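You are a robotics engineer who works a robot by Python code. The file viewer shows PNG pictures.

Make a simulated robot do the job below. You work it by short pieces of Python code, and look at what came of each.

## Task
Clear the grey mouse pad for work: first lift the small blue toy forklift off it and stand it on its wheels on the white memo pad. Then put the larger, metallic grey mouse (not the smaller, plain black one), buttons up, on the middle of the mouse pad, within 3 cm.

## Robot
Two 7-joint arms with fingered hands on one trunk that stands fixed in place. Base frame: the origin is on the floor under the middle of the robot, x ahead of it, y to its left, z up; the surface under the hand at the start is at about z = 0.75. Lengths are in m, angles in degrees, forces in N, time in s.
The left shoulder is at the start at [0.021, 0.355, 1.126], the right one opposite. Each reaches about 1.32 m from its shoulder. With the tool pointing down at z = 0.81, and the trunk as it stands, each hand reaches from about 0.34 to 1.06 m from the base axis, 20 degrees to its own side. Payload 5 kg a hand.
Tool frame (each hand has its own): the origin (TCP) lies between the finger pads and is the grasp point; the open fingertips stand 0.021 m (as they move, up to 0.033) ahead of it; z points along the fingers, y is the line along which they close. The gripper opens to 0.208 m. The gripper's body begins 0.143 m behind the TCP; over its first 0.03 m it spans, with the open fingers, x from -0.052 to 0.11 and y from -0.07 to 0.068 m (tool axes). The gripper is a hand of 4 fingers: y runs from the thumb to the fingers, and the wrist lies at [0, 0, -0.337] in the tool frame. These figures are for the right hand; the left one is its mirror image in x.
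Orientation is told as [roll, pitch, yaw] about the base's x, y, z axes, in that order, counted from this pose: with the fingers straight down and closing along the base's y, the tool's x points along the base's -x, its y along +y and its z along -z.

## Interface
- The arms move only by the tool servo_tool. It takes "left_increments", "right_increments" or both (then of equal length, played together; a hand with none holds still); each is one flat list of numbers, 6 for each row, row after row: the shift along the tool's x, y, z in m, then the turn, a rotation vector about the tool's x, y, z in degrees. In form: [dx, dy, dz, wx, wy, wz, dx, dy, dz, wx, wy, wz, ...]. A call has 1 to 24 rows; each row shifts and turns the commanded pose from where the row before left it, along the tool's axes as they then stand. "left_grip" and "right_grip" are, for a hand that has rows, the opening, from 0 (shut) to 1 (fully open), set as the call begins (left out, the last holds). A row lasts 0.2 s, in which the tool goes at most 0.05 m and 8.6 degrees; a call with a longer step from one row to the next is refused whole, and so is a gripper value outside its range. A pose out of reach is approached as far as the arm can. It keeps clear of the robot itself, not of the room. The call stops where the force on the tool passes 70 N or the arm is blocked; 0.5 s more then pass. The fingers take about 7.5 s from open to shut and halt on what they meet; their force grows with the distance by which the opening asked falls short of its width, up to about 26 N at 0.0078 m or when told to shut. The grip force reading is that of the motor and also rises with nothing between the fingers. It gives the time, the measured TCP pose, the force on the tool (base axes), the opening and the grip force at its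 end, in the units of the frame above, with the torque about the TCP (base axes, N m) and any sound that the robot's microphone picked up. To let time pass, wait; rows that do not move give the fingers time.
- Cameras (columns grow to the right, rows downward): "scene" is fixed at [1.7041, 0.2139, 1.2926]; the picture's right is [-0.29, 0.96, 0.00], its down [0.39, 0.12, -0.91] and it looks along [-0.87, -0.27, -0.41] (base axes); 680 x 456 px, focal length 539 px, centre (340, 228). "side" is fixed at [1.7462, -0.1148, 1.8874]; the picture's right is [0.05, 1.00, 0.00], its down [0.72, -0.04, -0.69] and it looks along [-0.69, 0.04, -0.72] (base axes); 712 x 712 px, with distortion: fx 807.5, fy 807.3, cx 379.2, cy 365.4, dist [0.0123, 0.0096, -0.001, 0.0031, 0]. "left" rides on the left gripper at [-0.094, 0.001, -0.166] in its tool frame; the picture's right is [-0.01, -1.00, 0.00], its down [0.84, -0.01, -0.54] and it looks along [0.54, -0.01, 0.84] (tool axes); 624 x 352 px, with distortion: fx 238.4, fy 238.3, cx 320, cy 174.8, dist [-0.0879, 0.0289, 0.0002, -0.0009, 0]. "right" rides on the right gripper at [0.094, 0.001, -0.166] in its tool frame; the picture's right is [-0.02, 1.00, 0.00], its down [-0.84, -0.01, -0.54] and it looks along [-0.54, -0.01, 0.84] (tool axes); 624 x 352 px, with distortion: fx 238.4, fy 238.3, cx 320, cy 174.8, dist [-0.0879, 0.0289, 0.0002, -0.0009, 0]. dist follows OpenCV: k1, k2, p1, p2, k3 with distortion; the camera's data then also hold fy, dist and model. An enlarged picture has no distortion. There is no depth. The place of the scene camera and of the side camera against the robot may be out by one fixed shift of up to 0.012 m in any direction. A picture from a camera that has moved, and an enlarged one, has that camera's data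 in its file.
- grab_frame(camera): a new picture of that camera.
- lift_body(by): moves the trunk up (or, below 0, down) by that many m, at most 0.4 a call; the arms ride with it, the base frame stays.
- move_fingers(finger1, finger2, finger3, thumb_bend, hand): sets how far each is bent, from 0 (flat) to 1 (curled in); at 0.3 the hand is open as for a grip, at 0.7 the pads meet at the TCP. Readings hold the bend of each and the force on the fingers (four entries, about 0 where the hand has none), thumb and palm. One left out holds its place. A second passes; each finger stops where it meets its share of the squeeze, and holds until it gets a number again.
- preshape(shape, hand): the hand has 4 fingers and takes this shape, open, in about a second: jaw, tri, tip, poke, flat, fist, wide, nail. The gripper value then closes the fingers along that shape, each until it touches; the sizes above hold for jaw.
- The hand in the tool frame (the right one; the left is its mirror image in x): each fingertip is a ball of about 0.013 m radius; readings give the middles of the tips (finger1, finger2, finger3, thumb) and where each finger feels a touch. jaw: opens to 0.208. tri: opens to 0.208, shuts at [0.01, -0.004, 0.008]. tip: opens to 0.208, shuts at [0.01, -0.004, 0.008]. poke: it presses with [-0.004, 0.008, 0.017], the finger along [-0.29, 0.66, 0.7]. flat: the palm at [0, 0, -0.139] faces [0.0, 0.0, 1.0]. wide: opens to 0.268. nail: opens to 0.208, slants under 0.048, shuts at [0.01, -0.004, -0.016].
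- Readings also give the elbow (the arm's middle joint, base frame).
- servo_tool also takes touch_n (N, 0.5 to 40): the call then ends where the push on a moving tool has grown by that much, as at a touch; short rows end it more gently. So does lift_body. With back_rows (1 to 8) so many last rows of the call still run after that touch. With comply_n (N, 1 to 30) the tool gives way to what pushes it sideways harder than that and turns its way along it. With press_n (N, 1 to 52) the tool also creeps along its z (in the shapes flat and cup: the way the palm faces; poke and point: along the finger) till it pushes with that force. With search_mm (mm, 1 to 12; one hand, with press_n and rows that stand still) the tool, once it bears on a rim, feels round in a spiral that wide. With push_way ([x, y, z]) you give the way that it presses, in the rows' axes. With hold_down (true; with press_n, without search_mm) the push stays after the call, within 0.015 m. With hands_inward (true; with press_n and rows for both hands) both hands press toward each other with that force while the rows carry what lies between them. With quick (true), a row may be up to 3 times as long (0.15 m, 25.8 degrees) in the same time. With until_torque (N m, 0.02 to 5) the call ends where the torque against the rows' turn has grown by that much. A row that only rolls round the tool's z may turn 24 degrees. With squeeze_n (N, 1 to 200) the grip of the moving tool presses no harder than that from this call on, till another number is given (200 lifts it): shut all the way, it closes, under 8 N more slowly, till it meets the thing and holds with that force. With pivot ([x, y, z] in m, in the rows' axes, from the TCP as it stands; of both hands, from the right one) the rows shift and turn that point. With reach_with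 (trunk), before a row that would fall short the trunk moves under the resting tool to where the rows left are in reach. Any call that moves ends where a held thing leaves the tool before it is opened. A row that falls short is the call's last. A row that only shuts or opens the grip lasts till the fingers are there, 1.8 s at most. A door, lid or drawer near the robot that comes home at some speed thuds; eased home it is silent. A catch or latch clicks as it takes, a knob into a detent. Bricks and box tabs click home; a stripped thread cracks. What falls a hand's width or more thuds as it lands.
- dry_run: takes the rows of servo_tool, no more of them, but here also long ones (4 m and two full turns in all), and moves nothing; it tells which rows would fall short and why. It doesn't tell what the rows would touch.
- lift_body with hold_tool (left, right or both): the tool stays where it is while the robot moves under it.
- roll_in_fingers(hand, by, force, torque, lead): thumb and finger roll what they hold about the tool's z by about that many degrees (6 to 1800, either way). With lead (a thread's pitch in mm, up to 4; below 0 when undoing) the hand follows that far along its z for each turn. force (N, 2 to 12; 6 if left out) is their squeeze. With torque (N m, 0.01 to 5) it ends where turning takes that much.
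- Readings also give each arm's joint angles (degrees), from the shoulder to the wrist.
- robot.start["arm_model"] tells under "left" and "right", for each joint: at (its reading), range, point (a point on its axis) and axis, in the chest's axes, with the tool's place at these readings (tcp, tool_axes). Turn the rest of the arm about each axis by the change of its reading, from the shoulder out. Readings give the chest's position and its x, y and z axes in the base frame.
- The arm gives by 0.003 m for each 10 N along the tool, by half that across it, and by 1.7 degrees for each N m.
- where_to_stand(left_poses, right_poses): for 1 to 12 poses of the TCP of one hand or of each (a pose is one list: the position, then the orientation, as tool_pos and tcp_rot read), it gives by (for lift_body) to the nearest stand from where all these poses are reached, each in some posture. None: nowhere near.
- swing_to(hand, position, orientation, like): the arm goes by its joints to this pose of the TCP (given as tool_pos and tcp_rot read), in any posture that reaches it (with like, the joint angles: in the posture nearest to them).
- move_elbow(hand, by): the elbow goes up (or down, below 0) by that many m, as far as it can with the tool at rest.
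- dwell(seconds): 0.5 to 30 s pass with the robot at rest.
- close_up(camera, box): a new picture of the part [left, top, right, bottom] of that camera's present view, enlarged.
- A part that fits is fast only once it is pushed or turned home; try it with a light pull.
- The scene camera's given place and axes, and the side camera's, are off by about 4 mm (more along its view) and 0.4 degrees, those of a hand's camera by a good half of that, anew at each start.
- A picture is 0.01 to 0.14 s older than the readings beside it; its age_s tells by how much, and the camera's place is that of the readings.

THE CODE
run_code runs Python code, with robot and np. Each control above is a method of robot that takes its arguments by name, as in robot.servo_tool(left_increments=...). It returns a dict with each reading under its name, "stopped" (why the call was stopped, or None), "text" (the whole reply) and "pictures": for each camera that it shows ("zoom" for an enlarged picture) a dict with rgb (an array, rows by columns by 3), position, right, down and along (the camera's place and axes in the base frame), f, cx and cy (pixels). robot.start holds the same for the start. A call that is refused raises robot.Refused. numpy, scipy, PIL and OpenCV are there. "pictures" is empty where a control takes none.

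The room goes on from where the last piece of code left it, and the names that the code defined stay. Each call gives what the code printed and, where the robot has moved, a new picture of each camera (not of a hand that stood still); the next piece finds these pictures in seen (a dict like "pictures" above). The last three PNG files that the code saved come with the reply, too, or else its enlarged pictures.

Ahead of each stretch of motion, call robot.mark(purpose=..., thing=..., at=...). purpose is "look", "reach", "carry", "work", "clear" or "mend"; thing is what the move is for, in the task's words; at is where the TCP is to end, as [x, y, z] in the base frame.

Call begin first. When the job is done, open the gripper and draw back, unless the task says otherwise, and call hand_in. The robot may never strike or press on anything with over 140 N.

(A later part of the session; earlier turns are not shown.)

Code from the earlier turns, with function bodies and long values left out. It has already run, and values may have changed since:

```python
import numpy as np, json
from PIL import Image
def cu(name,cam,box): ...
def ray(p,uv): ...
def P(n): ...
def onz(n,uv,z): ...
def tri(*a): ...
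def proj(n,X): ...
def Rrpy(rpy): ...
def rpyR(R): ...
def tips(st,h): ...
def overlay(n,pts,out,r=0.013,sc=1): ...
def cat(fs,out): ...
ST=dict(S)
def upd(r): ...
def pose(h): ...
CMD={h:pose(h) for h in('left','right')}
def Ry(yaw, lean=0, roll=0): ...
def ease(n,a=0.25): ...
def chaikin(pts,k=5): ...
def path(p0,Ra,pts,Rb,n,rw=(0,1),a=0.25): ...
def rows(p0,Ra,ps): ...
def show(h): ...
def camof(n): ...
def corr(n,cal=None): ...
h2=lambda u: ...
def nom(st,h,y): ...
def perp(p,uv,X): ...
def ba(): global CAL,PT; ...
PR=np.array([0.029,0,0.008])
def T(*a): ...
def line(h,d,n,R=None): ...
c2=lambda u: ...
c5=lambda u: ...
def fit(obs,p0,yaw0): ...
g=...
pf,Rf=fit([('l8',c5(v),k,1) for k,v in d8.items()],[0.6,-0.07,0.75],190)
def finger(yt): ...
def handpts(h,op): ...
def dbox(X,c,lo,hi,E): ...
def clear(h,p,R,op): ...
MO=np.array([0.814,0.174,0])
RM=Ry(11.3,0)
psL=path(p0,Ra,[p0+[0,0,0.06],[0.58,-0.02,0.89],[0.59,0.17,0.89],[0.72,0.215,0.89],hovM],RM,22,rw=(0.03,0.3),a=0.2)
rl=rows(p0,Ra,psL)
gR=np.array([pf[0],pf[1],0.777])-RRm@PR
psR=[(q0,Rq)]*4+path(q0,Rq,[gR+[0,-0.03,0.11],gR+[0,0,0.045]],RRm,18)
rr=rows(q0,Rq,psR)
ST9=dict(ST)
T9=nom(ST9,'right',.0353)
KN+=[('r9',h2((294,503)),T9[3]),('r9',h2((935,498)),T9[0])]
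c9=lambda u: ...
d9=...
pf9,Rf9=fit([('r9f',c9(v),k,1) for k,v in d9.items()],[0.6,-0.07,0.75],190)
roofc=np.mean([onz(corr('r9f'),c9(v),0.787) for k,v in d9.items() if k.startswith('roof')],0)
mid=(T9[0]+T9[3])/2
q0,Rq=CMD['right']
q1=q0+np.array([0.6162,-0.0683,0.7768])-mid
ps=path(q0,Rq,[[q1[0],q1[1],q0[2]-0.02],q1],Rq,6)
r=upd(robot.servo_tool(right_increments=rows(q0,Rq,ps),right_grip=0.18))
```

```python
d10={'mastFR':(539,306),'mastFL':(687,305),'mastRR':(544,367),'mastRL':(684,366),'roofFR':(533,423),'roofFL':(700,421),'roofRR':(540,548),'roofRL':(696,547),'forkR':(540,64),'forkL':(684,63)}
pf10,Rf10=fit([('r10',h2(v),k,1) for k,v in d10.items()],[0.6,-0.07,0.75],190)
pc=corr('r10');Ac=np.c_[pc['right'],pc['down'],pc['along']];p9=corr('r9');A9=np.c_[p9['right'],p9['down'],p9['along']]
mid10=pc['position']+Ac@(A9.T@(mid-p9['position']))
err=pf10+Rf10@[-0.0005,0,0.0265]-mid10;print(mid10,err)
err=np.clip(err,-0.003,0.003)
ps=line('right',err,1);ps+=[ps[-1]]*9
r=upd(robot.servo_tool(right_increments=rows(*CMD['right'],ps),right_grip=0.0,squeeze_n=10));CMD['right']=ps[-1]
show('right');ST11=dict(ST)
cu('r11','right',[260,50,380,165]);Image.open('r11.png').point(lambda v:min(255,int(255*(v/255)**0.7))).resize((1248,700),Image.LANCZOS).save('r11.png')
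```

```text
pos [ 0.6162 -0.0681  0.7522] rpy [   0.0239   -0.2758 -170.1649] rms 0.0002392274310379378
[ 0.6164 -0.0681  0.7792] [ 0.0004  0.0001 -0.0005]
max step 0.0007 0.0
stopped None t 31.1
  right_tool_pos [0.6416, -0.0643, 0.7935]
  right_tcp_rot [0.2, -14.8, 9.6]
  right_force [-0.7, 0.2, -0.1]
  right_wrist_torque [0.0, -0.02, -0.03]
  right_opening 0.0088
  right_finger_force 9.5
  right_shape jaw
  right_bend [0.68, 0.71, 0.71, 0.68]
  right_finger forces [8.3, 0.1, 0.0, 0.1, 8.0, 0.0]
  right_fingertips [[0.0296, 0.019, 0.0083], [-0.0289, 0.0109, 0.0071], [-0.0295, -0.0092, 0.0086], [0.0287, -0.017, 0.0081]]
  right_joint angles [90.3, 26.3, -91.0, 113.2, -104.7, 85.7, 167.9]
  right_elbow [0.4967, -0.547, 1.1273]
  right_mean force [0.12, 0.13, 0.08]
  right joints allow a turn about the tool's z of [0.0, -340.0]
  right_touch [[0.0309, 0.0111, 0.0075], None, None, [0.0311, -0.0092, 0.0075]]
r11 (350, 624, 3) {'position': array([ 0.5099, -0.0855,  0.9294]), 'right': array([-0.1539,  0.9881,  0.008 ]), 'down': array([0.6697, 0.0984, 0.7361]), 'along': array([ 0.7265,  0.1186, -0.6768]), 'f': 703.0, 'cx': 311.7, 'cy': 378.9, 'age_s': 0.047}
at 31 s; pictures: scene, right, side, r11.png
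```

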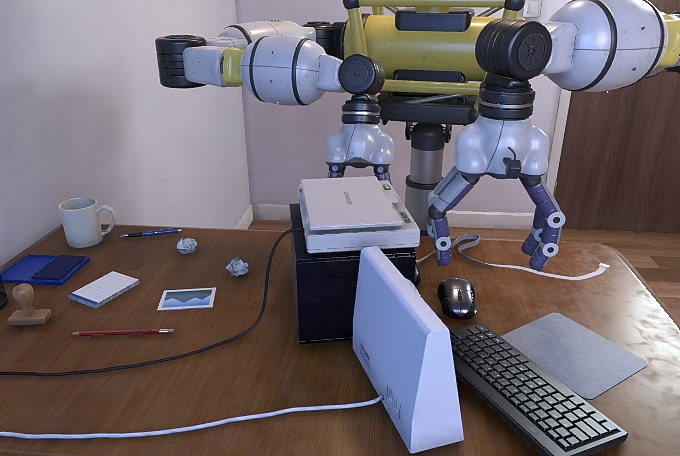

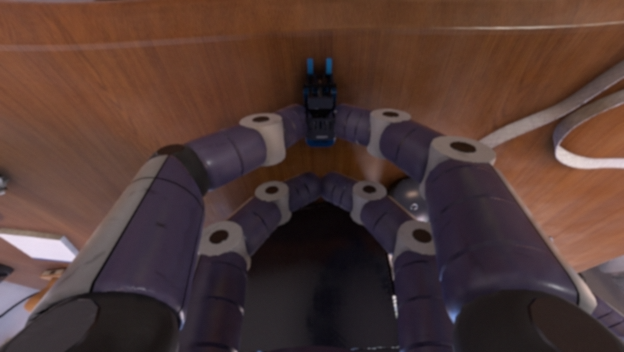

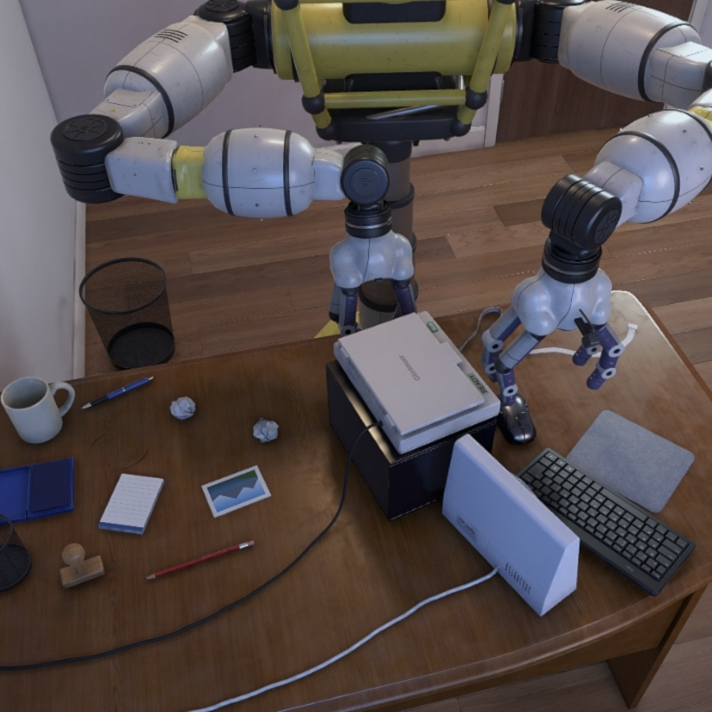

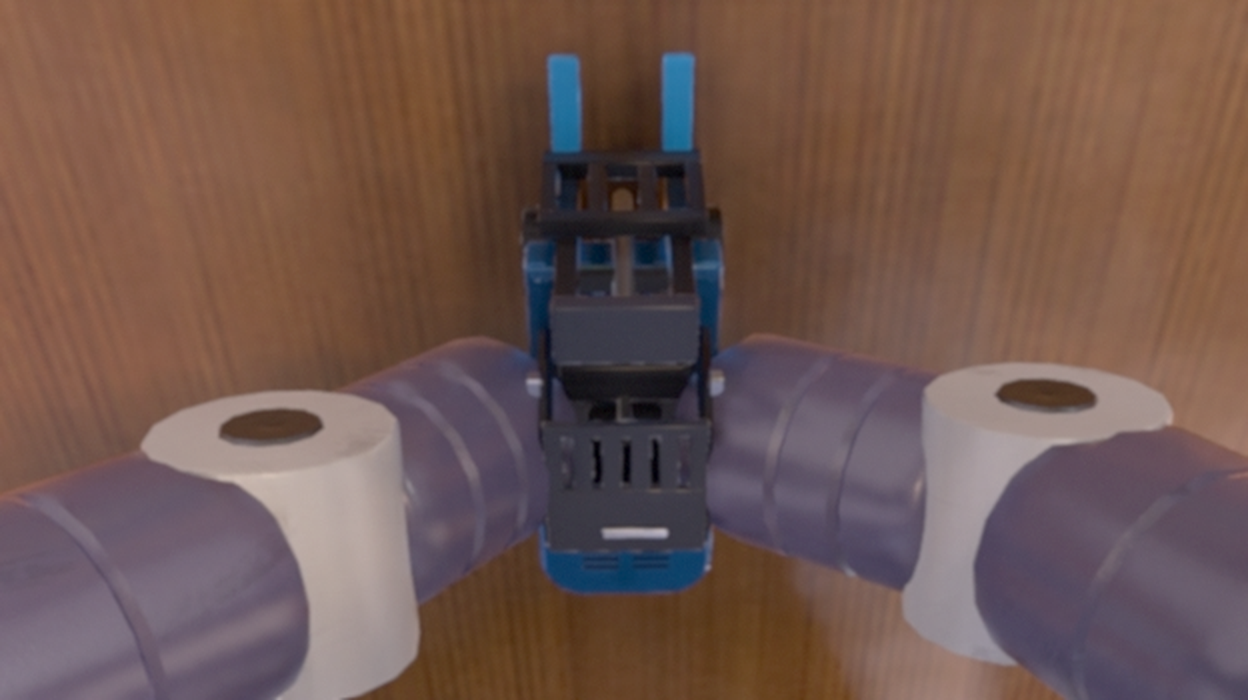

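```python
mc=np.mean([PT[k] for k in('m1','m2','m3','m4')],0);dm=PT['m3']+PT['m4']-PT['m1']-PT['m2'];ym=np.degrees(np.arctan2(dm[1],dm[0]));print(mc,ym)
RP=Ry(ym,15);gP=mc+[0,0,0.0275]-RP@PR
q0,Rq=CMD['right']
psR=path(q0,Rq,[q0+[0,0,0.05],[0.645,-0.14,0.875],[0.69,-0.29,0.88],[0.93,-0.46,0.875],gP+[0,0,0.06],gP+[0,0,0.012]],RP,24,rw=(0.12,0.85),a=0.2)
rr=rows(q0,Rq,psR)
def elbow(p,R):
    s=np.array([.021,-.355,1.126]);w=p-.337*R[:,2];d=np.linalg.norm(w-s);u=(w-s)/d
    a=(.511**2-.472**2+d*d)/(2*d);n=np.cross(u,[0,0,1]);n/=np.linalg.norm(n)
    return s+a*u+n*np.sqrt(max(0,.511**2-a*a))
for p,R in psR:
    e=elbow(p,R);print(p,clear('right',p,R,.01)[:2],e,'wall gap',round(e[1]-(-0.9676+0.185*(e[0]+0.0845)),3))
print(robot.dry_run(right_increments=rr)['text'])
```

```text
[ 0.9587 -0.4922  0.761 ] -11.452280785531775
max step 0.0337 1.45
[ 0.6401 -0.0653  0.7985] [0.041, 0.056] [ 0.4941 -0.5482  1.1249] wall gap 0.312
[ 0.6401 -0.0655  0.8118] [0.041, 0.053] [ 0.494  -0.5483  1.1322] wall gap 0.312
[ 0.6404 -0.0692  0.8316] [0.042, 0.049] [ 0.4924 -0.5515  1.1432] wall gap 0.309
[ 0.6416 -0.0879  0.8509] [0.049, 0.052] [ 0.4844 -0.5686  1.1539] wall gap 0.294
[ 0.6442 -0.1179  0.8643] [0.058, 0.059] [ 0.4711 -0.5944  1.1615] wall gap 0.27
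[ 0.6502 -0.1502  0.8717] [0.065, 0.065] [ 0.4562 -0.6199  1.1656] wall gap 0.248
[ 0.6583 -0.1827  0.8756] [0.07, 0.07] [ 0.4404 -0.6439  1.1679] wall gap 0.227
[ 0.6675 -0.215   0.8775] [0.074, 0.073] [ 0.4243 -0.6659  1.1689] wall gap 0.208
[ 0.6807 -0.246   0.8783] [0.074, 0.074] [ 0.4097 -0.6839  1.1692] wall gap 0.192
[ 0.6992 -0.2741  0.8787] [0.073, 0.074] [ 0.3989 -0.6962  1.1692] wall gap 0.182
[ 0.721  -0.2998  0.8787] [0.079, 0.079] [ 0.392  -0.7038  1.169 ] wall gap 0.176
[ 0.7451 -0.3233  0.8786] [0.091, 0.094] [ 0.3886 -0.7074  1.1687] wall gap 0.173
[ 0.7706 -0.3453  0.8782] [0.109, 0.115] [ 0.3884 -0.7077  1.1682] wall gap 0.172
[ 0.7973 -0.3659  0.8778] [0.127, 0.136] [ 0.3909 -0.7051  1.1677] wall gap 0.175
[ 0.8247 -0.3854  0.8772] [0.138, 0.149] [ 0.3957 -0.6999  1.1672] wall gap 0.179
[ 0.8522 -0.4049  0.8764] [0.155, 0.168] [ 0.4021 -0.693   1.1666] wall gap 0.185
[ 0.8797 -0.4243  0.8755] [0.177, 0.19] [ 0.4099 -0.6841  1.1659] wall gap 0.192
[ 0.9073 -0.4438  0.8742] [0.203, 0.212] [ 0.4191 -0.673   1.165 ] wall gap 0.201
[ 0.9348 -0.4631  0.8723] [0.23, 0.237] [ 0.4297 -0.6593  1.1639] wall gap 0.213
[ 0.9617 -0.4818  0.8682] [0.258, 0.263] [ 0.4409 -0.6441  1.1616] wall gap 0.226
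[ 0.9805 -0.4948  0.8546] [0.275, 0.28] [ 0.4496 -0.6317  1.1544] wall gap 0.237
[ 0.984  -0.4972  0.8351] [0.274, 0.281] [ 0.4513 -0.6299  1.1441] wall gap 0.239
[ 0.9842 -0.4973  0.8219] [0.272, 0.279] [ 0.4514 -0.6303  1.1372] wall gap 0.238
[ 0.9842 -0.4973  0.8157] [0.271, 0.278] [ 0.4514 -0.6304  1.134 ] wall gap 0.238
every row is in reach
right fingertips at the last pose, as now bent (base frame): [[0.961, -0.473, 0.799], [1.014, -0.492, 0.815], [1.01, -0.512, 0.814], [0.954, -0.508, 0.799]]
at 31 s; pictures: scene, side
```

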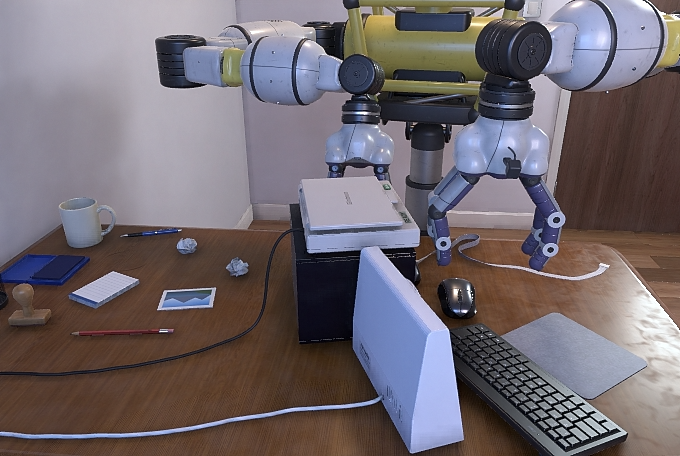

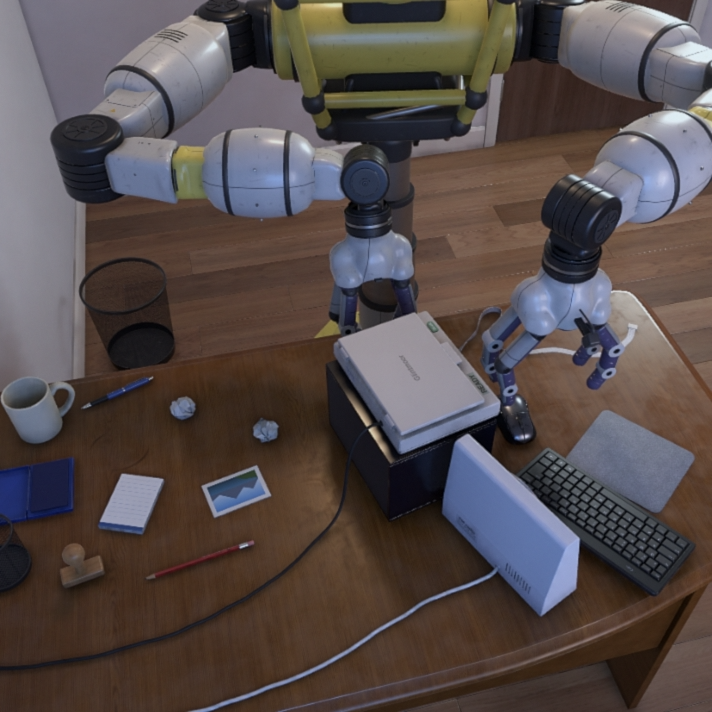

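```python
robot.mark(purpose="carry",thing="small blue toy forklift",at=[float(v) for v in gP])
r=upd(robot.servo_tool(right_increments=rr))
if r['stopped'] is None: CMD['right']=psR[-1]
show('right');print(tips(ST,'right'))
cu('r12','right',[260,50,380,165]);Image.open('r12.png').point(lambda v:min(255,int(255*(v/255)**0.7))).resize((1248,700),Image.LANCZOS).save('r12.png')
cu('sc12','scene',[55,235,155,322]);cu('sd12','side',[80,445,180,545])
```

```text
stopped None t 36.4
  right_tool_pos [0.9807, -0.4954, 0.8136]
  right_tcp_rot [-0.2, -14.8, -11.5]
  right_force [1.1, -0.6, -0.7]
  right_wrist_torque [-0.04, -0.03, -0.01]
  right_opening 0.0087
  right_finger_force 9.7
  right_shape jaw
  right_bend [0.68, 0.71, 0.71, 0.68]
  right_finger forces [8.2, 0.0, 0.0, 0.0, 8.2, 0.1]
  right_fingertips [[0.0296, 0.019, 0.0083], [-0.0289, 0.0109, 0.0071], [-0.0295, -0.0092, 0.0086], [0.0287, -0.017, 0.0081]]
  right_joint angles [89.8, 36.9, -87.2, 60.3, -100.1, 80.0, 125.5]
  right_elbow [0.4502, -0.6299, 1.1259]
  right_mean force [0.12, 0.13, 0.08]
  right joints allow a turn about the tool's z of [40.0, -290.0]
  right_touch [[0.0313, 0.011, 0.0073], None, None, [0.0317, -0.009, 0.0068]]
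[[ 0.9585 -0.4715  0.798 ]
 [ 1.012  -0.4907  0.8141]
 [ 1.009  -0.5106  0.8129]
 [ 0.9521 -0.507   0.7985]]
r12 (350, 624, 3) {'position': array([ 0.8513, -0.4697,  0.9511]), 'right': array([0.2144, 0.9768, 0.0026]), 'down': array([ 0.6612, -0.1471,  0.7357]), 'along': array([ 0.7189, -0.1559, -0.6773]), 'f': 703.0, 'cx': 311.7, 'cy': 378.9, 'age_s': 0.048}
sc12 (456, 680, 3) {'position': array([1.7041, 0.2139, 1.2926]), 'right': array([-0.2927,  0.9562,  0.    ]), 'down': array([ 0.3942,  0.1207, -0.911 ]), 'along': array([-0.8711, -0.2667, -0.4123]), 'f': 2826.3, 'cx': 1571.7, 'cy': -36.7, 'age_s': 0.092}
sd12 (712, 712, 3) {'position': array([ 1.7462, -0.1148,  1.8874]), 'right': array([0.0524, 0.9986, 0.    ]), 'down': array([ 0.7218, -0.0379, -0.6911]), 'along': array([-0.6901,  0.0362, -0.7228]), 'f': 5742.2, 'cx': 2131.0, 'cy': -567.0, 'age_s': 0.076}
at 36 s; pictures: scene, right, side, r12.png, sc12.png, sd12.png
```

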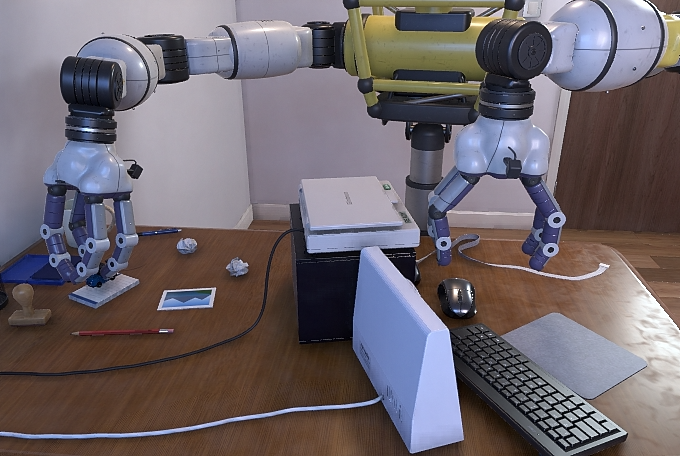

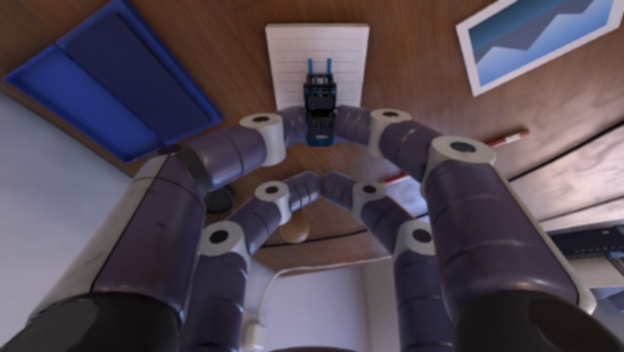

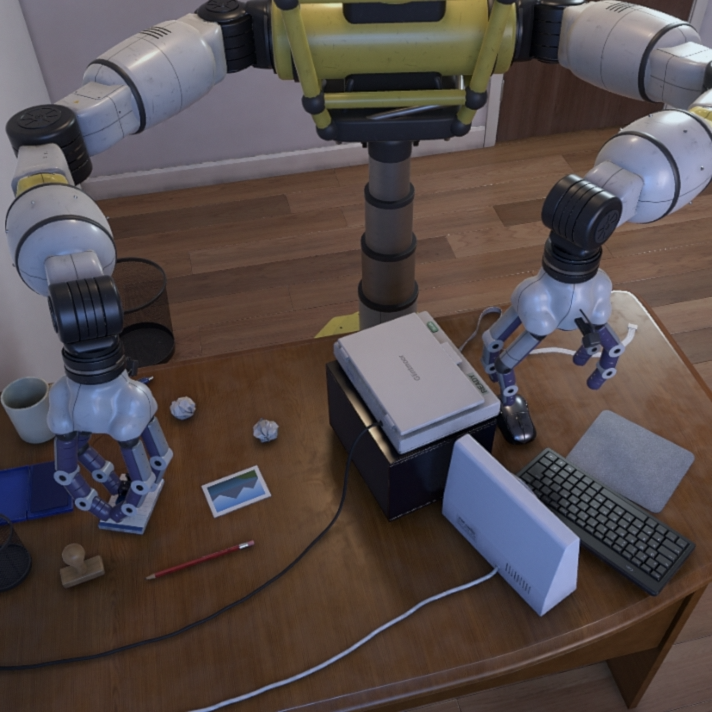

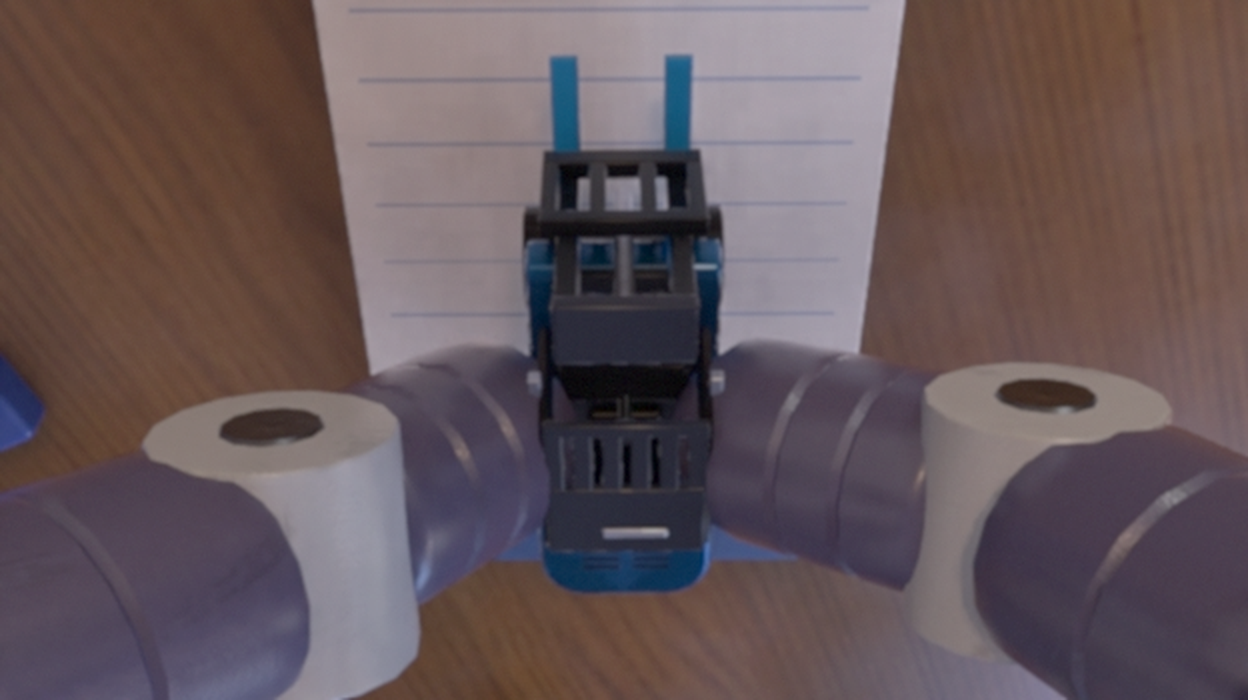

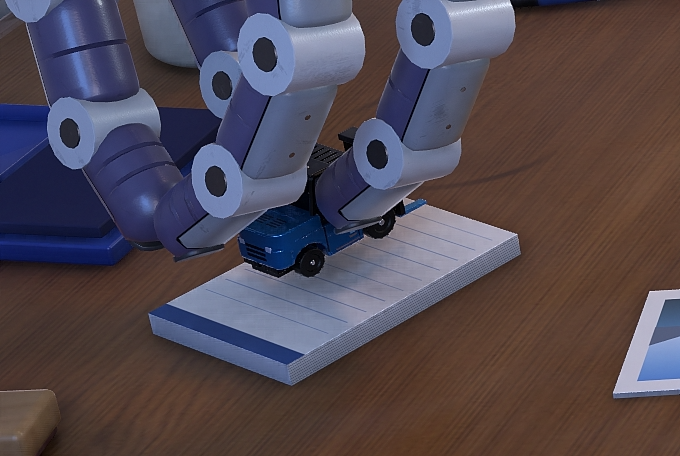

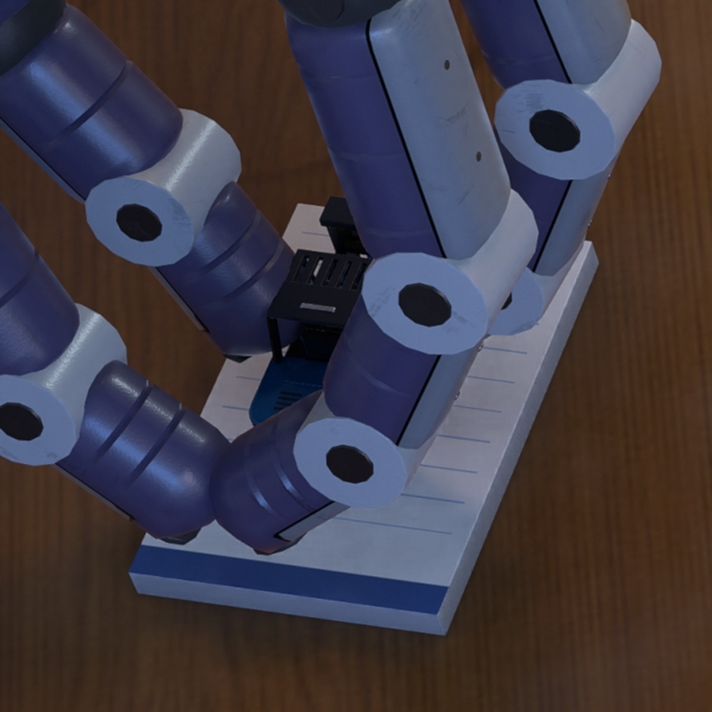

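```python
q0,Rq=CMD['right'];dz=np.cumsum([.003,.003,.002,.001,.001,.001,.001,.001,.001,.001,.001])
ps=[(q0+np.array([0.002,-0.0015,0])*min(1,(i+1)/2)-[0,0,z],Rq) for i,z in enumerate(dz)]
r=upd(robot.servo_tool(right_increments=rows(q0,Rq,ps),touch_n=2.0));show('right')
CMD['right']=ps[-1] if r['stopped'] is None else pose('right')
cu('sc13','scene',[65,255,145,315])
```

```text
max step 0.0033 0.0
stopped stopped in row 11 (right hand): the force on the tool changed by as much as was asked; the commanded pose now lies on the row's line, as far along as the tool got t 39.1
  right_tool_pos [0.9844, -0.4989, 0.8016]
  right_tcp_rot [0.1, -14.7, -11.5]
  right_force [0.1, 0.6, 1.1]
  right_wrist_torque [0.02, 0.04, 0.02]
  right_opening 0.0087
  right_finger_force 10.0
  right_shape jaw
  right_bend [0.68, 0.71, 0.71, 0.68]
  right_finger forces [8.7, 0.0, 0.0, 0.0, 8.8, 0.0]
  right_fingertips [[0.0296, 0.019, 0.0083], [-0.0289, 0.0109, 0.0071], [-0.0295, -0.0092, 0.0086], [0.0287, -0.017, 0.0081]]
  right_joint angles [89.0, 36.6, -87.2, 59.4, -100.3, 79.1, 125.0]
  right_elbow [0.4523, -0.6254, 1.1152]
  right_mean force [0.12, 0.13, 0.08]
  right joints allow a turn about the tool's z of [50.0, -290.0]
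  right_touch [[0.0312, 0.0115, 0.0081], None, None, [0.031, -0.0085, 0.0076]]
sc13 (456, 680, 3) {'position': array([1.7041, 0.2139, 1.2926]), 'right': array([-0.2927,  0.9562,  0.    ]), 'down': array([ 0.3942,  0.1207, -0.911 ]), 'along': array([-0.8711, -0.2667, -0.4123]), 'f': 4098.2, 'cx': 2126.0, 'cy': -205.2, 'age_s': 0.095}
at 39 s; pictures: scene, right, side, sc13.png
```

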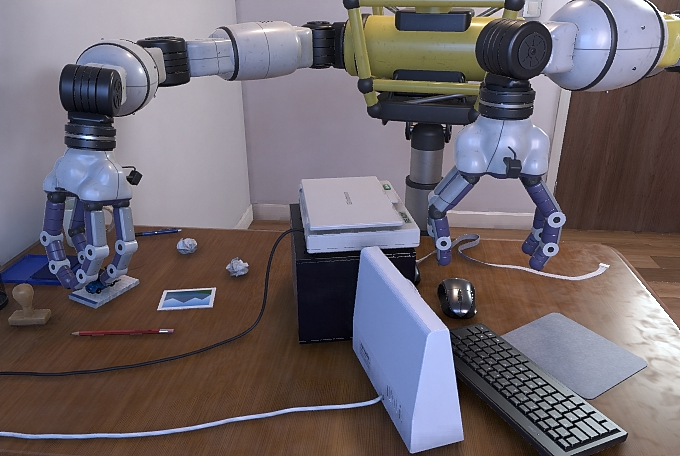

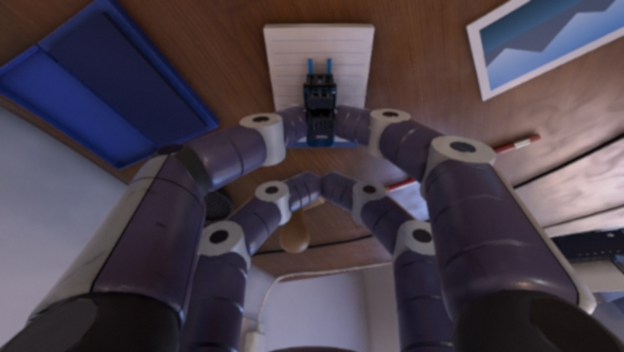

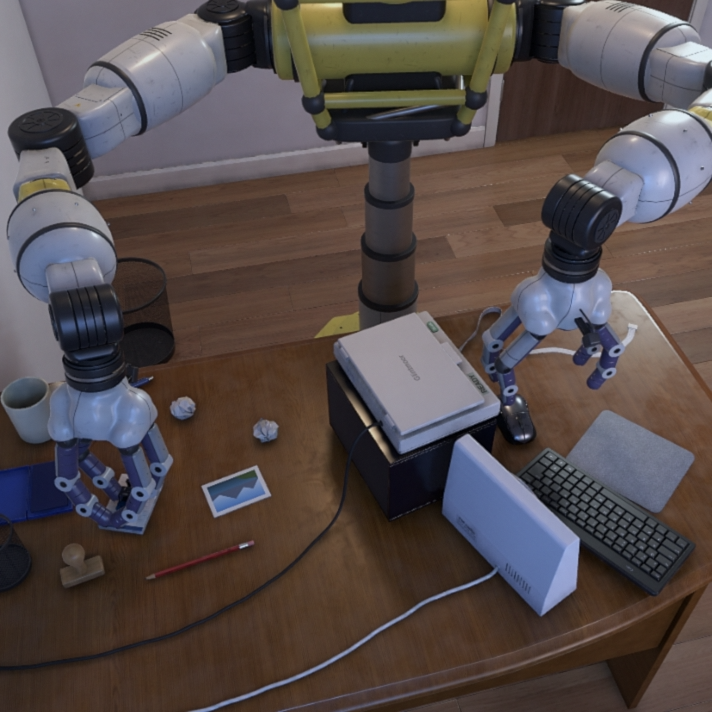

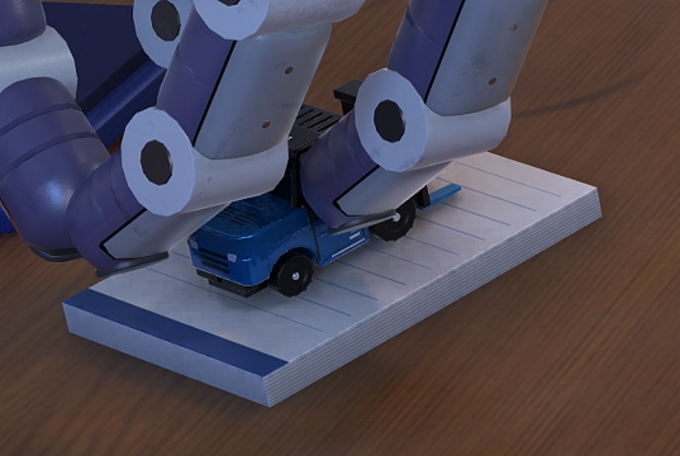

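```python
robot.mark(purpose="clear",thing="small blue toy forklift",at=[0.87,-0.42,0.98])
r=upd(robot.servo_tool(right_increments=[0]*6,right_grip=0.22));show('right')
cu('lm','left',[305,55,410,175]);Image.open('lm.png').point(lambda v:min(255,int(255*(v/255)**0.6))).resize((1248,700),Image.LANCZOS).save('lm.png')
cu('lb','left',[300,0,620,250]);Image.open('lb.png').point(lambda v:min(255,int(255*(v/255)**0.6))).resize((1248,700),Image.LANCZOS).save('lb.png')
cu('sc14','scene',[65,255,145,315])
```

```text
stopped None t 40.5
  right_tool_pos [0.9845, -0.499, 0.8013]
  right_tcp_rot [0.1, -14.8, -11.5]
  right_force [-0.2, 0.4, -0.6]
  right_wrist_torque [0.0, 0.01, 0.0]
  right_opening 0.047
  right_finger_force 0.0
  right_shape jaw
  right_bend [0.61, 0.62, 0.61, 0.61]
  right_finger forces [0.0, 0.0, 0.0, 0.0, 0.0, 0.0]
  right_fingertips [[0.0291, 0.0353, 0.0079], [-0.0289, 0.0346, 0.0075], [-0.0292, -0.0358, 0.0085], [0.0294, -0.0361, 0.0079]]
  right_joint angles [89.0, 36.6, -87.2, 59.5, -100.4, 79.1, 125.1]
  right_elbow [0.4523, -0.6254, 1.1152]
  right_mean force [-0.03, -0.07, 0.69]
  right joints allow a turn about the tool's z of [50.0, -290.0]
  right_touch [[0.0312, 0.0115, 0.0081], None, None, [0.031, -0.0085, 0.0076]]
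lm (350, 624, 3) {'position': array([0.8999, 0.2376, 1.0373]), 'right': array([ 0.2048, -0.9788, -0.0002]), 'down': array([-0.8245, -0.1725,  0.5389]), 'along': array([-0.5275, -0.1102, -0.8424]), 'f': 672.9, 'cx': 202.0, 'cy': 349.6, 'age_s': 0.039}
lb (350, 624, 3) {'position': array([0.8999, 0.2376, 1.0373]), 'right': array([ 0.2048, -0.9788, -0.0002]), 'down': array([-0.8245, -0.1725,  0.5389]), 'along': array([-0.5275, -0.1102, -0.8424]), 'f': 313.4, 'cx': 174.7, 'cy': 244.6, 'age_s': 0.039}
sc14 (456, 680, 3) {'position': array([1.7041, 0.2139, 1.2926]), 'right': array([-0.2927,  0.9562,  0.    ]), 'down': array([ 0.3942,  0.1207, -0.911 ]), 'along': array([-0.8711, -0.2667, -0.4123]), 'f': 4098.2, 'cx': 2126.0, 'cy': -205.2, 'age_s': 0.066}
at 41 s; pictures: scene, right, side, lm.png, lb.png, sc14.png
```

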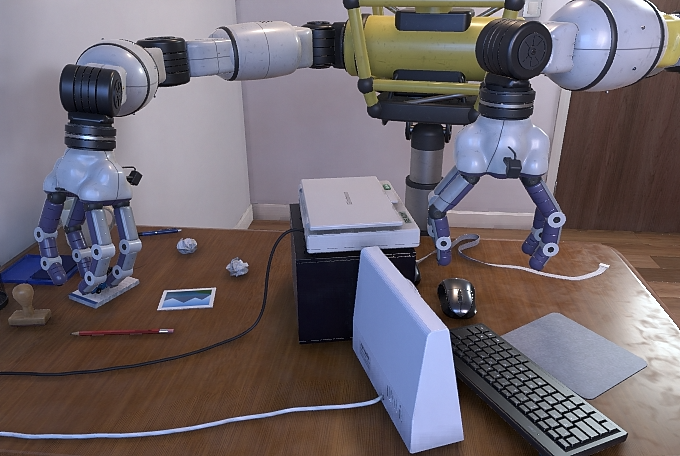

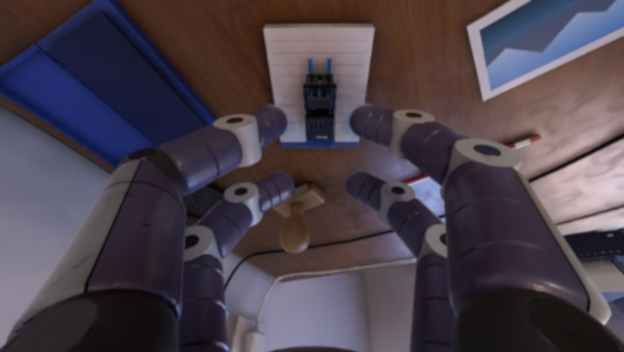

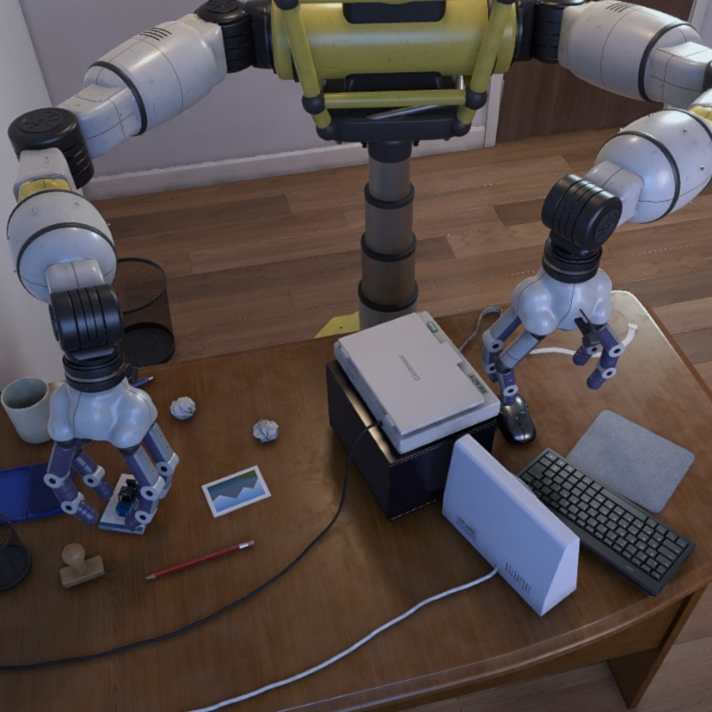

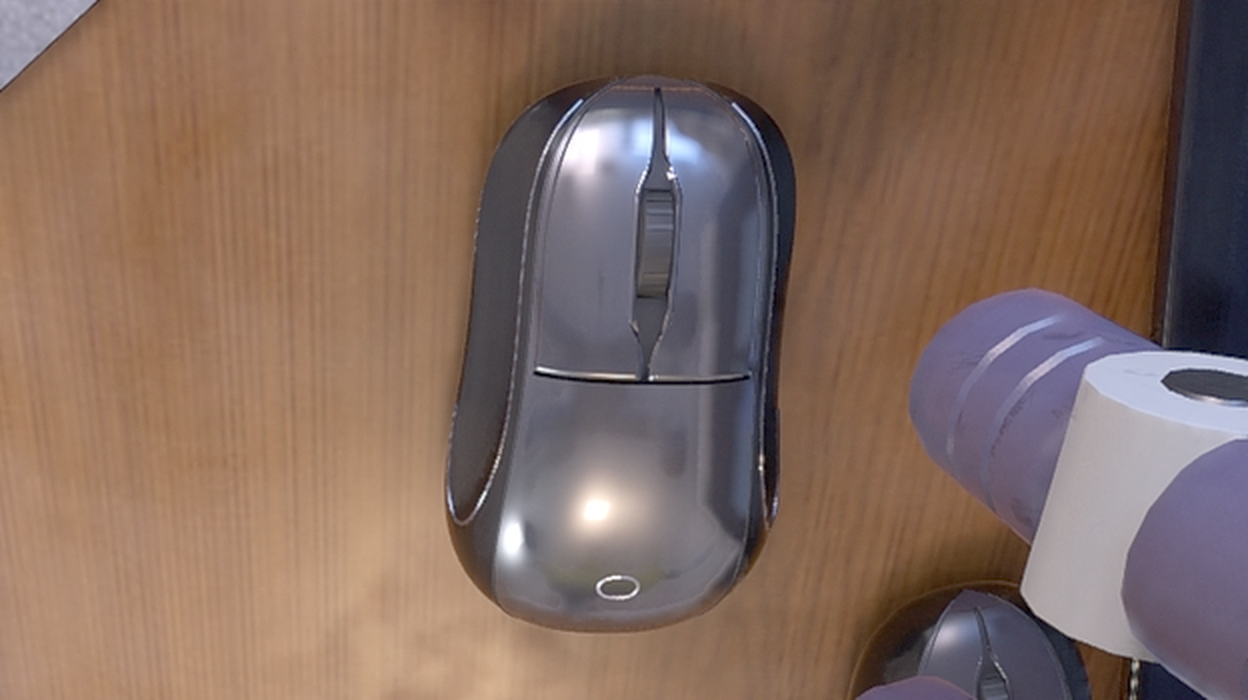

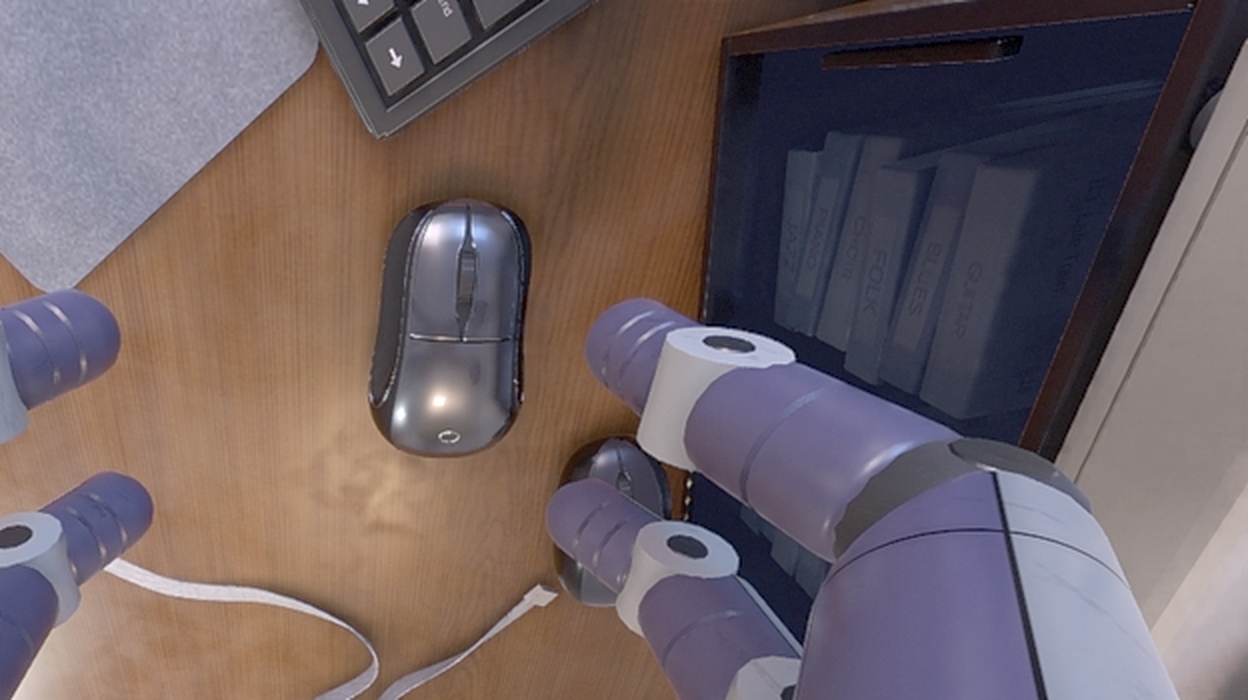

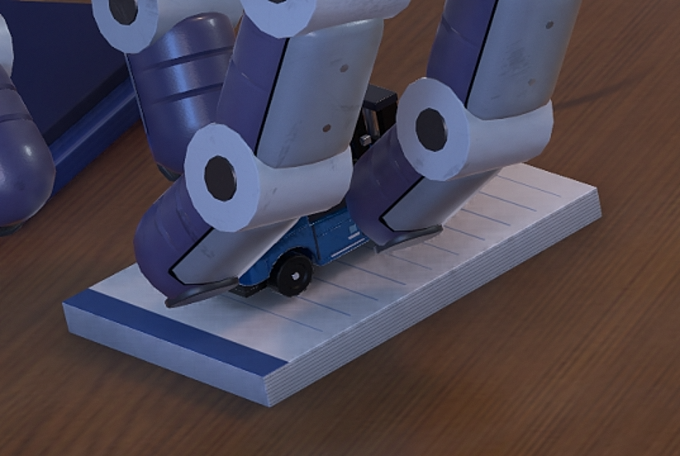

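```python
lm=corr('lm');lb=corr('lb')
for nm,a,b,c in [('logo',(376,161),(372,358),(618,587)),('split',(391,222),(422,451),(644,381)),('btnL',(326,229),(361,470),(750,376)),('btnR',(454,236),(479,449),(535,371))]:
    print(nm,T(('sc_mouse',a),('sd_mice',b),('lm',h2(c))),onz(lm,h2(c),PT[nm][2]),PT[nm])
ex=np.array([np.cos(np.radians(11.3)),np.sin(np.radians(11.3)),0]);ey=np.array([-ex[1],ex[0],0])
loc=lambda X:np.array([(X-MO)@ex,(X-MO)@ey,X[2]])
for uv in [(655,75),(530,110),(490,170),(474,250),(462,370),(447,480),(462,555),(510,612),(600,632),(700,612),(760,550),(779,490),(780,360),(796,200),(775,120)]:
    print(uv,loc(onz(lm,h2(uv),.762)))
print('axis',[loc(onz(lm,h2(uv),z)) for uv,z in [((658,90),.769),((644,381),.788),((618,587),.785)]])
print('door foot',[onz(lb,h2(uv),.75) for uv in [(722,40),(704,280),(686,520)]])
print('door top',[onz(lb,h2(uv),.908) for uv in [(1222,40),(1060,440)]],'scanner',[onz(lb,h2(uv),.915) for uv in [(1240,55),(1057,460)]])
print('handle',[onz(lb,h2((825,60)),z) for z in(.79,.8,.81)],[onz(lb,h2((1003,48)),z) for z in(.85,.86,.87)])
bn=onz(lb,h2((622,436)),.76);br=onz(lb,h2((596,606)),.77);print('black',bn,br,np.linalg.norm(bn-br),onz(lb,h2((560,480)),.76),onz(lb,h2((669,490)),.76))
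print('kbd corner',onz(lb,h2((380,135)),.765),'pad corner',onz(lb,h2((318,55)),.753))
# pad edges
sp=corr('sd_pad2')
E=[[onz(sp,uv,.7525) for uv in e] for e in [[(300,118),(645,296)],[(659,337),(520,557)],[(470,561),(350,494)],[(100,320),(248,126)]]]
def inter(a,b):
    t=np.linalg.solve(np.c_[(a[1]-a[0])[:2],-(b[1]-b[0])[:2]],(b[0]-a[0])[:2]);return a[0]+t[0]*(a[1]-a[0])
PC=np.array([inter(E[i],E[(i+1)%4]) for i in range(4)]);print(PC,PC.mean(0))
for d in(0.012,0.018,0.025):
    op=2*(0.035+0.005+d)
    print(d,op,clear('left',MO+ey*d+[0,0,.775],RM,op),clear('left',MO+ey*d+[0,0,.82],RM,op))
```

```text
logo (array([0.7756, 0.1672, 0.7839]), [0.001, 0.0005, 0.0008]) [0.7764 0.1686 0.7859] [0.7781 0.1666 0.7859]
split (array([0.8201, 0.1761, 0.7873]), [0.001, 0.0002, 0.0009]) [0.8207 0.1774 0.7889] [0.8219 0.1755 0.7889]
btnL (array([0.8242, 0.1559, 0.7837]), [0.0007, 0.0002, 0.0007]) [0.8247 0.157  0.785 ] [0.8255 0.1554 0.785 ]
btnR (array([0.8166, 0.1961, 0.7833]), [0.001, 0.0004, 0.0009]) [0.8171 0.1973 0.7852] [0.8189 0.1953 0.7852]
(655, 75) [0.0562 0.0013 0.762 ]
(530, 110) [0.0499 0.0241 0.762 ]
(490, 170) [0.0392 0.0311 0.762 ]
(474, 250) [0.0241 0.0335 0.762 ]
(462, 370) [-0.0002  0.035   0.762 ]
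(447, 480) [-0.0248  0.0373  0.762 ]
(462, 555) [-0.0428  0.0334  0.762 ]
(510, 612) [-0.0572  0.0218  0.762 ]
(600, 632) [-0.0622  0.0006  0.762 ]
(700, 612) [-0.0566 -0.0219  0.762 ]
(760, 550) [-0.0406 -0.0333  0.762 ]
(779, 490) [-0.0261 -0.0351  0.762 ]
(780, 360) [ 0.0028 -0.0306  0.762 ]
(796, 200) [ 0.0345 -0.0285  0.762 ]
(775, 120) [ 0.0488 -0.0221  0.762 ]
axis [array([0.0547, 0.0017, 0.769 ]), array([0.0069, 0.0019, 0.788 ]), array([-0.0384,  0.0019,  0.785 ])]
door foot [array([0.9388, 0.1082, 0.75  ]), array([0.8582, 0.0709, 0.75  ]), array([0.7372, 0.0148, 0.75  ])]
door top [array([0.9314, 0.1009, 0.908 ]), array([0.8629, 0.0674, 0.908 ])] scanner [array([0.9283, 0.104 , 0.915 ]), array([0.8603, 0.0735, 0.915 ])]
handle [array([0.9347, 0.0915, 0.79  ]), array([0.9331, 0.0976, 0.8   ]), array([0.9314, 0.1036, 0.81  ])] [array([0.936 , 0.0874, 0.85  ]), array([0.9337, 0.0956, 0.86  ]), array([0.9315, 0.1038, 0.87  ])]
black [0.7825 0.0782 0.76  ] [0.6829 0.0511 0.77  ] 0.10368398316092615 [0.7522 0.0982 0.76  ] [0.7584 0.0406 0.76  ]
kbd corner [0.8832 0.2252 0.765 ] pad corner [0.903 0.253 0.753]
[[0.9053 0.483  0.7525]
 [1.0251 0.3799 0.7525]
 [0.9089 0.2455 0.7525]
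 [0.7884 0.3487 0.7525]] [0.9069 0.3643 0.7525]
0.012 0.10400000000000001 [0.009, 0.029, 0.05] [0.009, 0.01, 0.06]
0.018 0.11599999999999999 [0.012, 0.035, 0.059] [0.012, 0.013, 0.068]
0.025 0.13 [0.017, 0.041, 0.069] [0.017, 0.016, 0.077]
at 41 s; pictures: none, as the robot has not moved
```

```python
MC=MO-0.002*ex+0.0015*ey
p0,Ra=CMD['left'];pm=MC+ey*0.014+[0,0,0.776]
psL=path(p0,Ra,[pm+[0,0,0.075],pm+[0,0,0.045],pm],RM,12)
rl=rows(p0,Ra,psL)
print([clear('left',p,R,max(.11,.13-.0056*(i+1)))[:2] for i,(p,R) in enumerate(psL)])
print([loc(p)[1:].round(3) for p,R in psL])
q0,Rq=CMD['right']=pose('right')
psR=path(q0,Rq,[q0+[-0.005,0,0.10],[0.88,-0.43,0.96]],Rq,12);rr=rows(q0,Rq,psR)
d=robot.dry_run(left_increments=rl,right_increments=rr)['text'];print(d,elbow(*psR[-1]))
if d.startswith('every row'):
    robot.mark(purpose="reach",thing="larger, metallic grey mouse",at=[float(v) for v in MC+[0,0,0.774]])
    r=upd(robot.servo_tool(left_increments=rl,right_increments=rr,left_grip=0.535,right_grip=0.5))
    if r['stopped'] is None: CMD['left']=psL[-1];CMD['right']=psR[-1]
    print(r['text'])
    cu('lm2','left',[200,20,600,230]);Image.open('lm2.png').point(lambda v:min(255,int(255*(v/255)**0.6))).resize((1248,700),Image.LANCZOS).save('lm2.png')
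    cu('sc15','scene',[390,215,535,330]);Image.open('sc15.png').point(lambda v:min(255,int(255*(v/255)**0.7))).save('sc15.png')
    cu('sc16','scene',[65,255,145,315])
```

```text
max step 0.0114 0.0
[[0.037, 0.031], [0.033, 0.026], [0.026, 0.019], [0.017, 0.011], [0.012, 0.007], [0.011, 0.007], [0.011, 0.013], [0.011, 0.019], [0.011, 0.025], [0.011, 0.03], [0.011, 0.033], [0.011, 0.033]]
[array([0.043, 0.868]), array([0.037, 0.865]), array([0.029, 0.859]), array([0.02 , 0.851]), array([0.016, 0.841]), array([0.015, 0.83 ]), array([0.015, 0.818]), array([0.015, 0.807]), array([0.015, 0.796]), array([0.015, 0.785]), array([0.015, 0.779]), array([0.015, 0.776])]
max step 0.0236 0.0
every row is in reach
left fingertips at the last pose, as now bent (base frame): [[0.824, 0.27, 0.768], [0.767, 0.259, 0.767], [0.797, 0.106, 0.767], [0.854, 0.117, 0.768]]
right fingertips at the last pose, as now bent (base frame): [[0.862, -0.389, 0.944], [0.917, -0.401, 0.959], [0.903, -0.469, 0.959], [0.847, -0.459, 0.944]] [ 0.4101 -0.6753  1.2108]
time: 43.3
left_tool_pos: [0.8095, 0.1876, 0.7762]
left_tcp_rot: [0.0, 0.1, 11.1]
left_force: [-1.6, -0.1, 0.6]
left_wrist_torque: [0.0, 0.03, -0.02]
left_opening: 0.1105
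left_finger_force: 0.0
left_shape: jaw
left_bend: [0.49, 0.49, 0.49, 0.49]
left_finger forces: [0.0, 0.0, 0.0, 0.1, 0.0, 0.1]
left_fingertips: [[-0.0292, 0.0679, 0.0079], [0.0298, 0.0683, 0.0074], [0.029, -0.0678, 0.0087], [-0.0294, -0.0678, 0.0074]]
left_joint angles: [94.1, 25.2, -97.7, 78.5, -85.4, 84.7, -26.2]
left_elbow: [0.4978, 0.538, 1.1518]
right_tool_pos: [0.8795, -0.4292, 0.9589]
right_tcp_rot: [-0.2, -15.0, -11.6]
right_force: [0.1, -0.4, 0.3]
right_wrist_torque: [0.02, 0.0, 0.02]
right_opening: 0.1037
right_finger_force: 0.0
right_shape: jaw
right_bend: [0.5, 0.5, 0.5, 0.5]
right_finger forces: [0.1, 0.0, 0.1, 0.0, 0.0, 0.1]
right_fingertips: [[0.0286, 0.0636, 0.0071], [-0.0293, 0.0646, 0.0076], [-0.029, -0.0657, 0.0073], [0.0294, -0.0647, 0.0083]]
right_joint angles: [98.4, 42.8, -84.6, 81.5, -97.2, 92.2, 139.5]
right_elbow: [0.414, -0.6775, 1.1879]
left joints allow a turn about the tool's z of: [140.0, -200.0]
right joints allow a turn about the tool's z of: [30.0, -310.0]
trunk travel left (down, up): [-0.504, 0.117]
chest position: [0.0022, -0.0006, 1.127]
chest axes: [[1.0, 0.0001, -0.0045], [-0.0001, 1.0, 0.0], [0.0045, 0.0, 1.0]]
lm2 (350, 624, 3) {'position': array([0.9032, 0.2073, 0.9416]), 'right': array([ 0.2053, -0.9787,  0.0002]), 'down': array([-0.8253, -0.173 ,  0.5376]), 'along': array([-0.5261, -0.1105, -0.8432]), 'f': 348.4, 'cx': 184.0, 'cy': 252.4, 'age_s': 0.038}
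sc15 (456, 680, 3) {'position': array([1.7041, 0.2139, 1.2926]), 'right': array([-0.2927,  0.9562,  0.    ]), 'down': array([ 0.3942,  0.1207, -0.911 ]), 'along': array([-0.8711, -0.2667, -0.4123]), 'f': 2138.2, 'cx': -145.7, 'cy': 51.5, 'age_s': 0.066}
sc16 (456, 680, 3) {'position': array([1.7041, 0.2139, 1.2926]), 'right': array([-0.2927,  0.9562,  0.    ]), 'down': array([ 0.3942,  0.1207, -0.911 ]), 'along': array([-0.8711, -0.2667, -0.4123]), 'f': 4098.2, 'cx': 2126.0, 'cy': -205.2, 'age_s': 0.066}
at 43 s; pictures: scene, right, left, side, lm2.png, sc15.png, sc16.png
```

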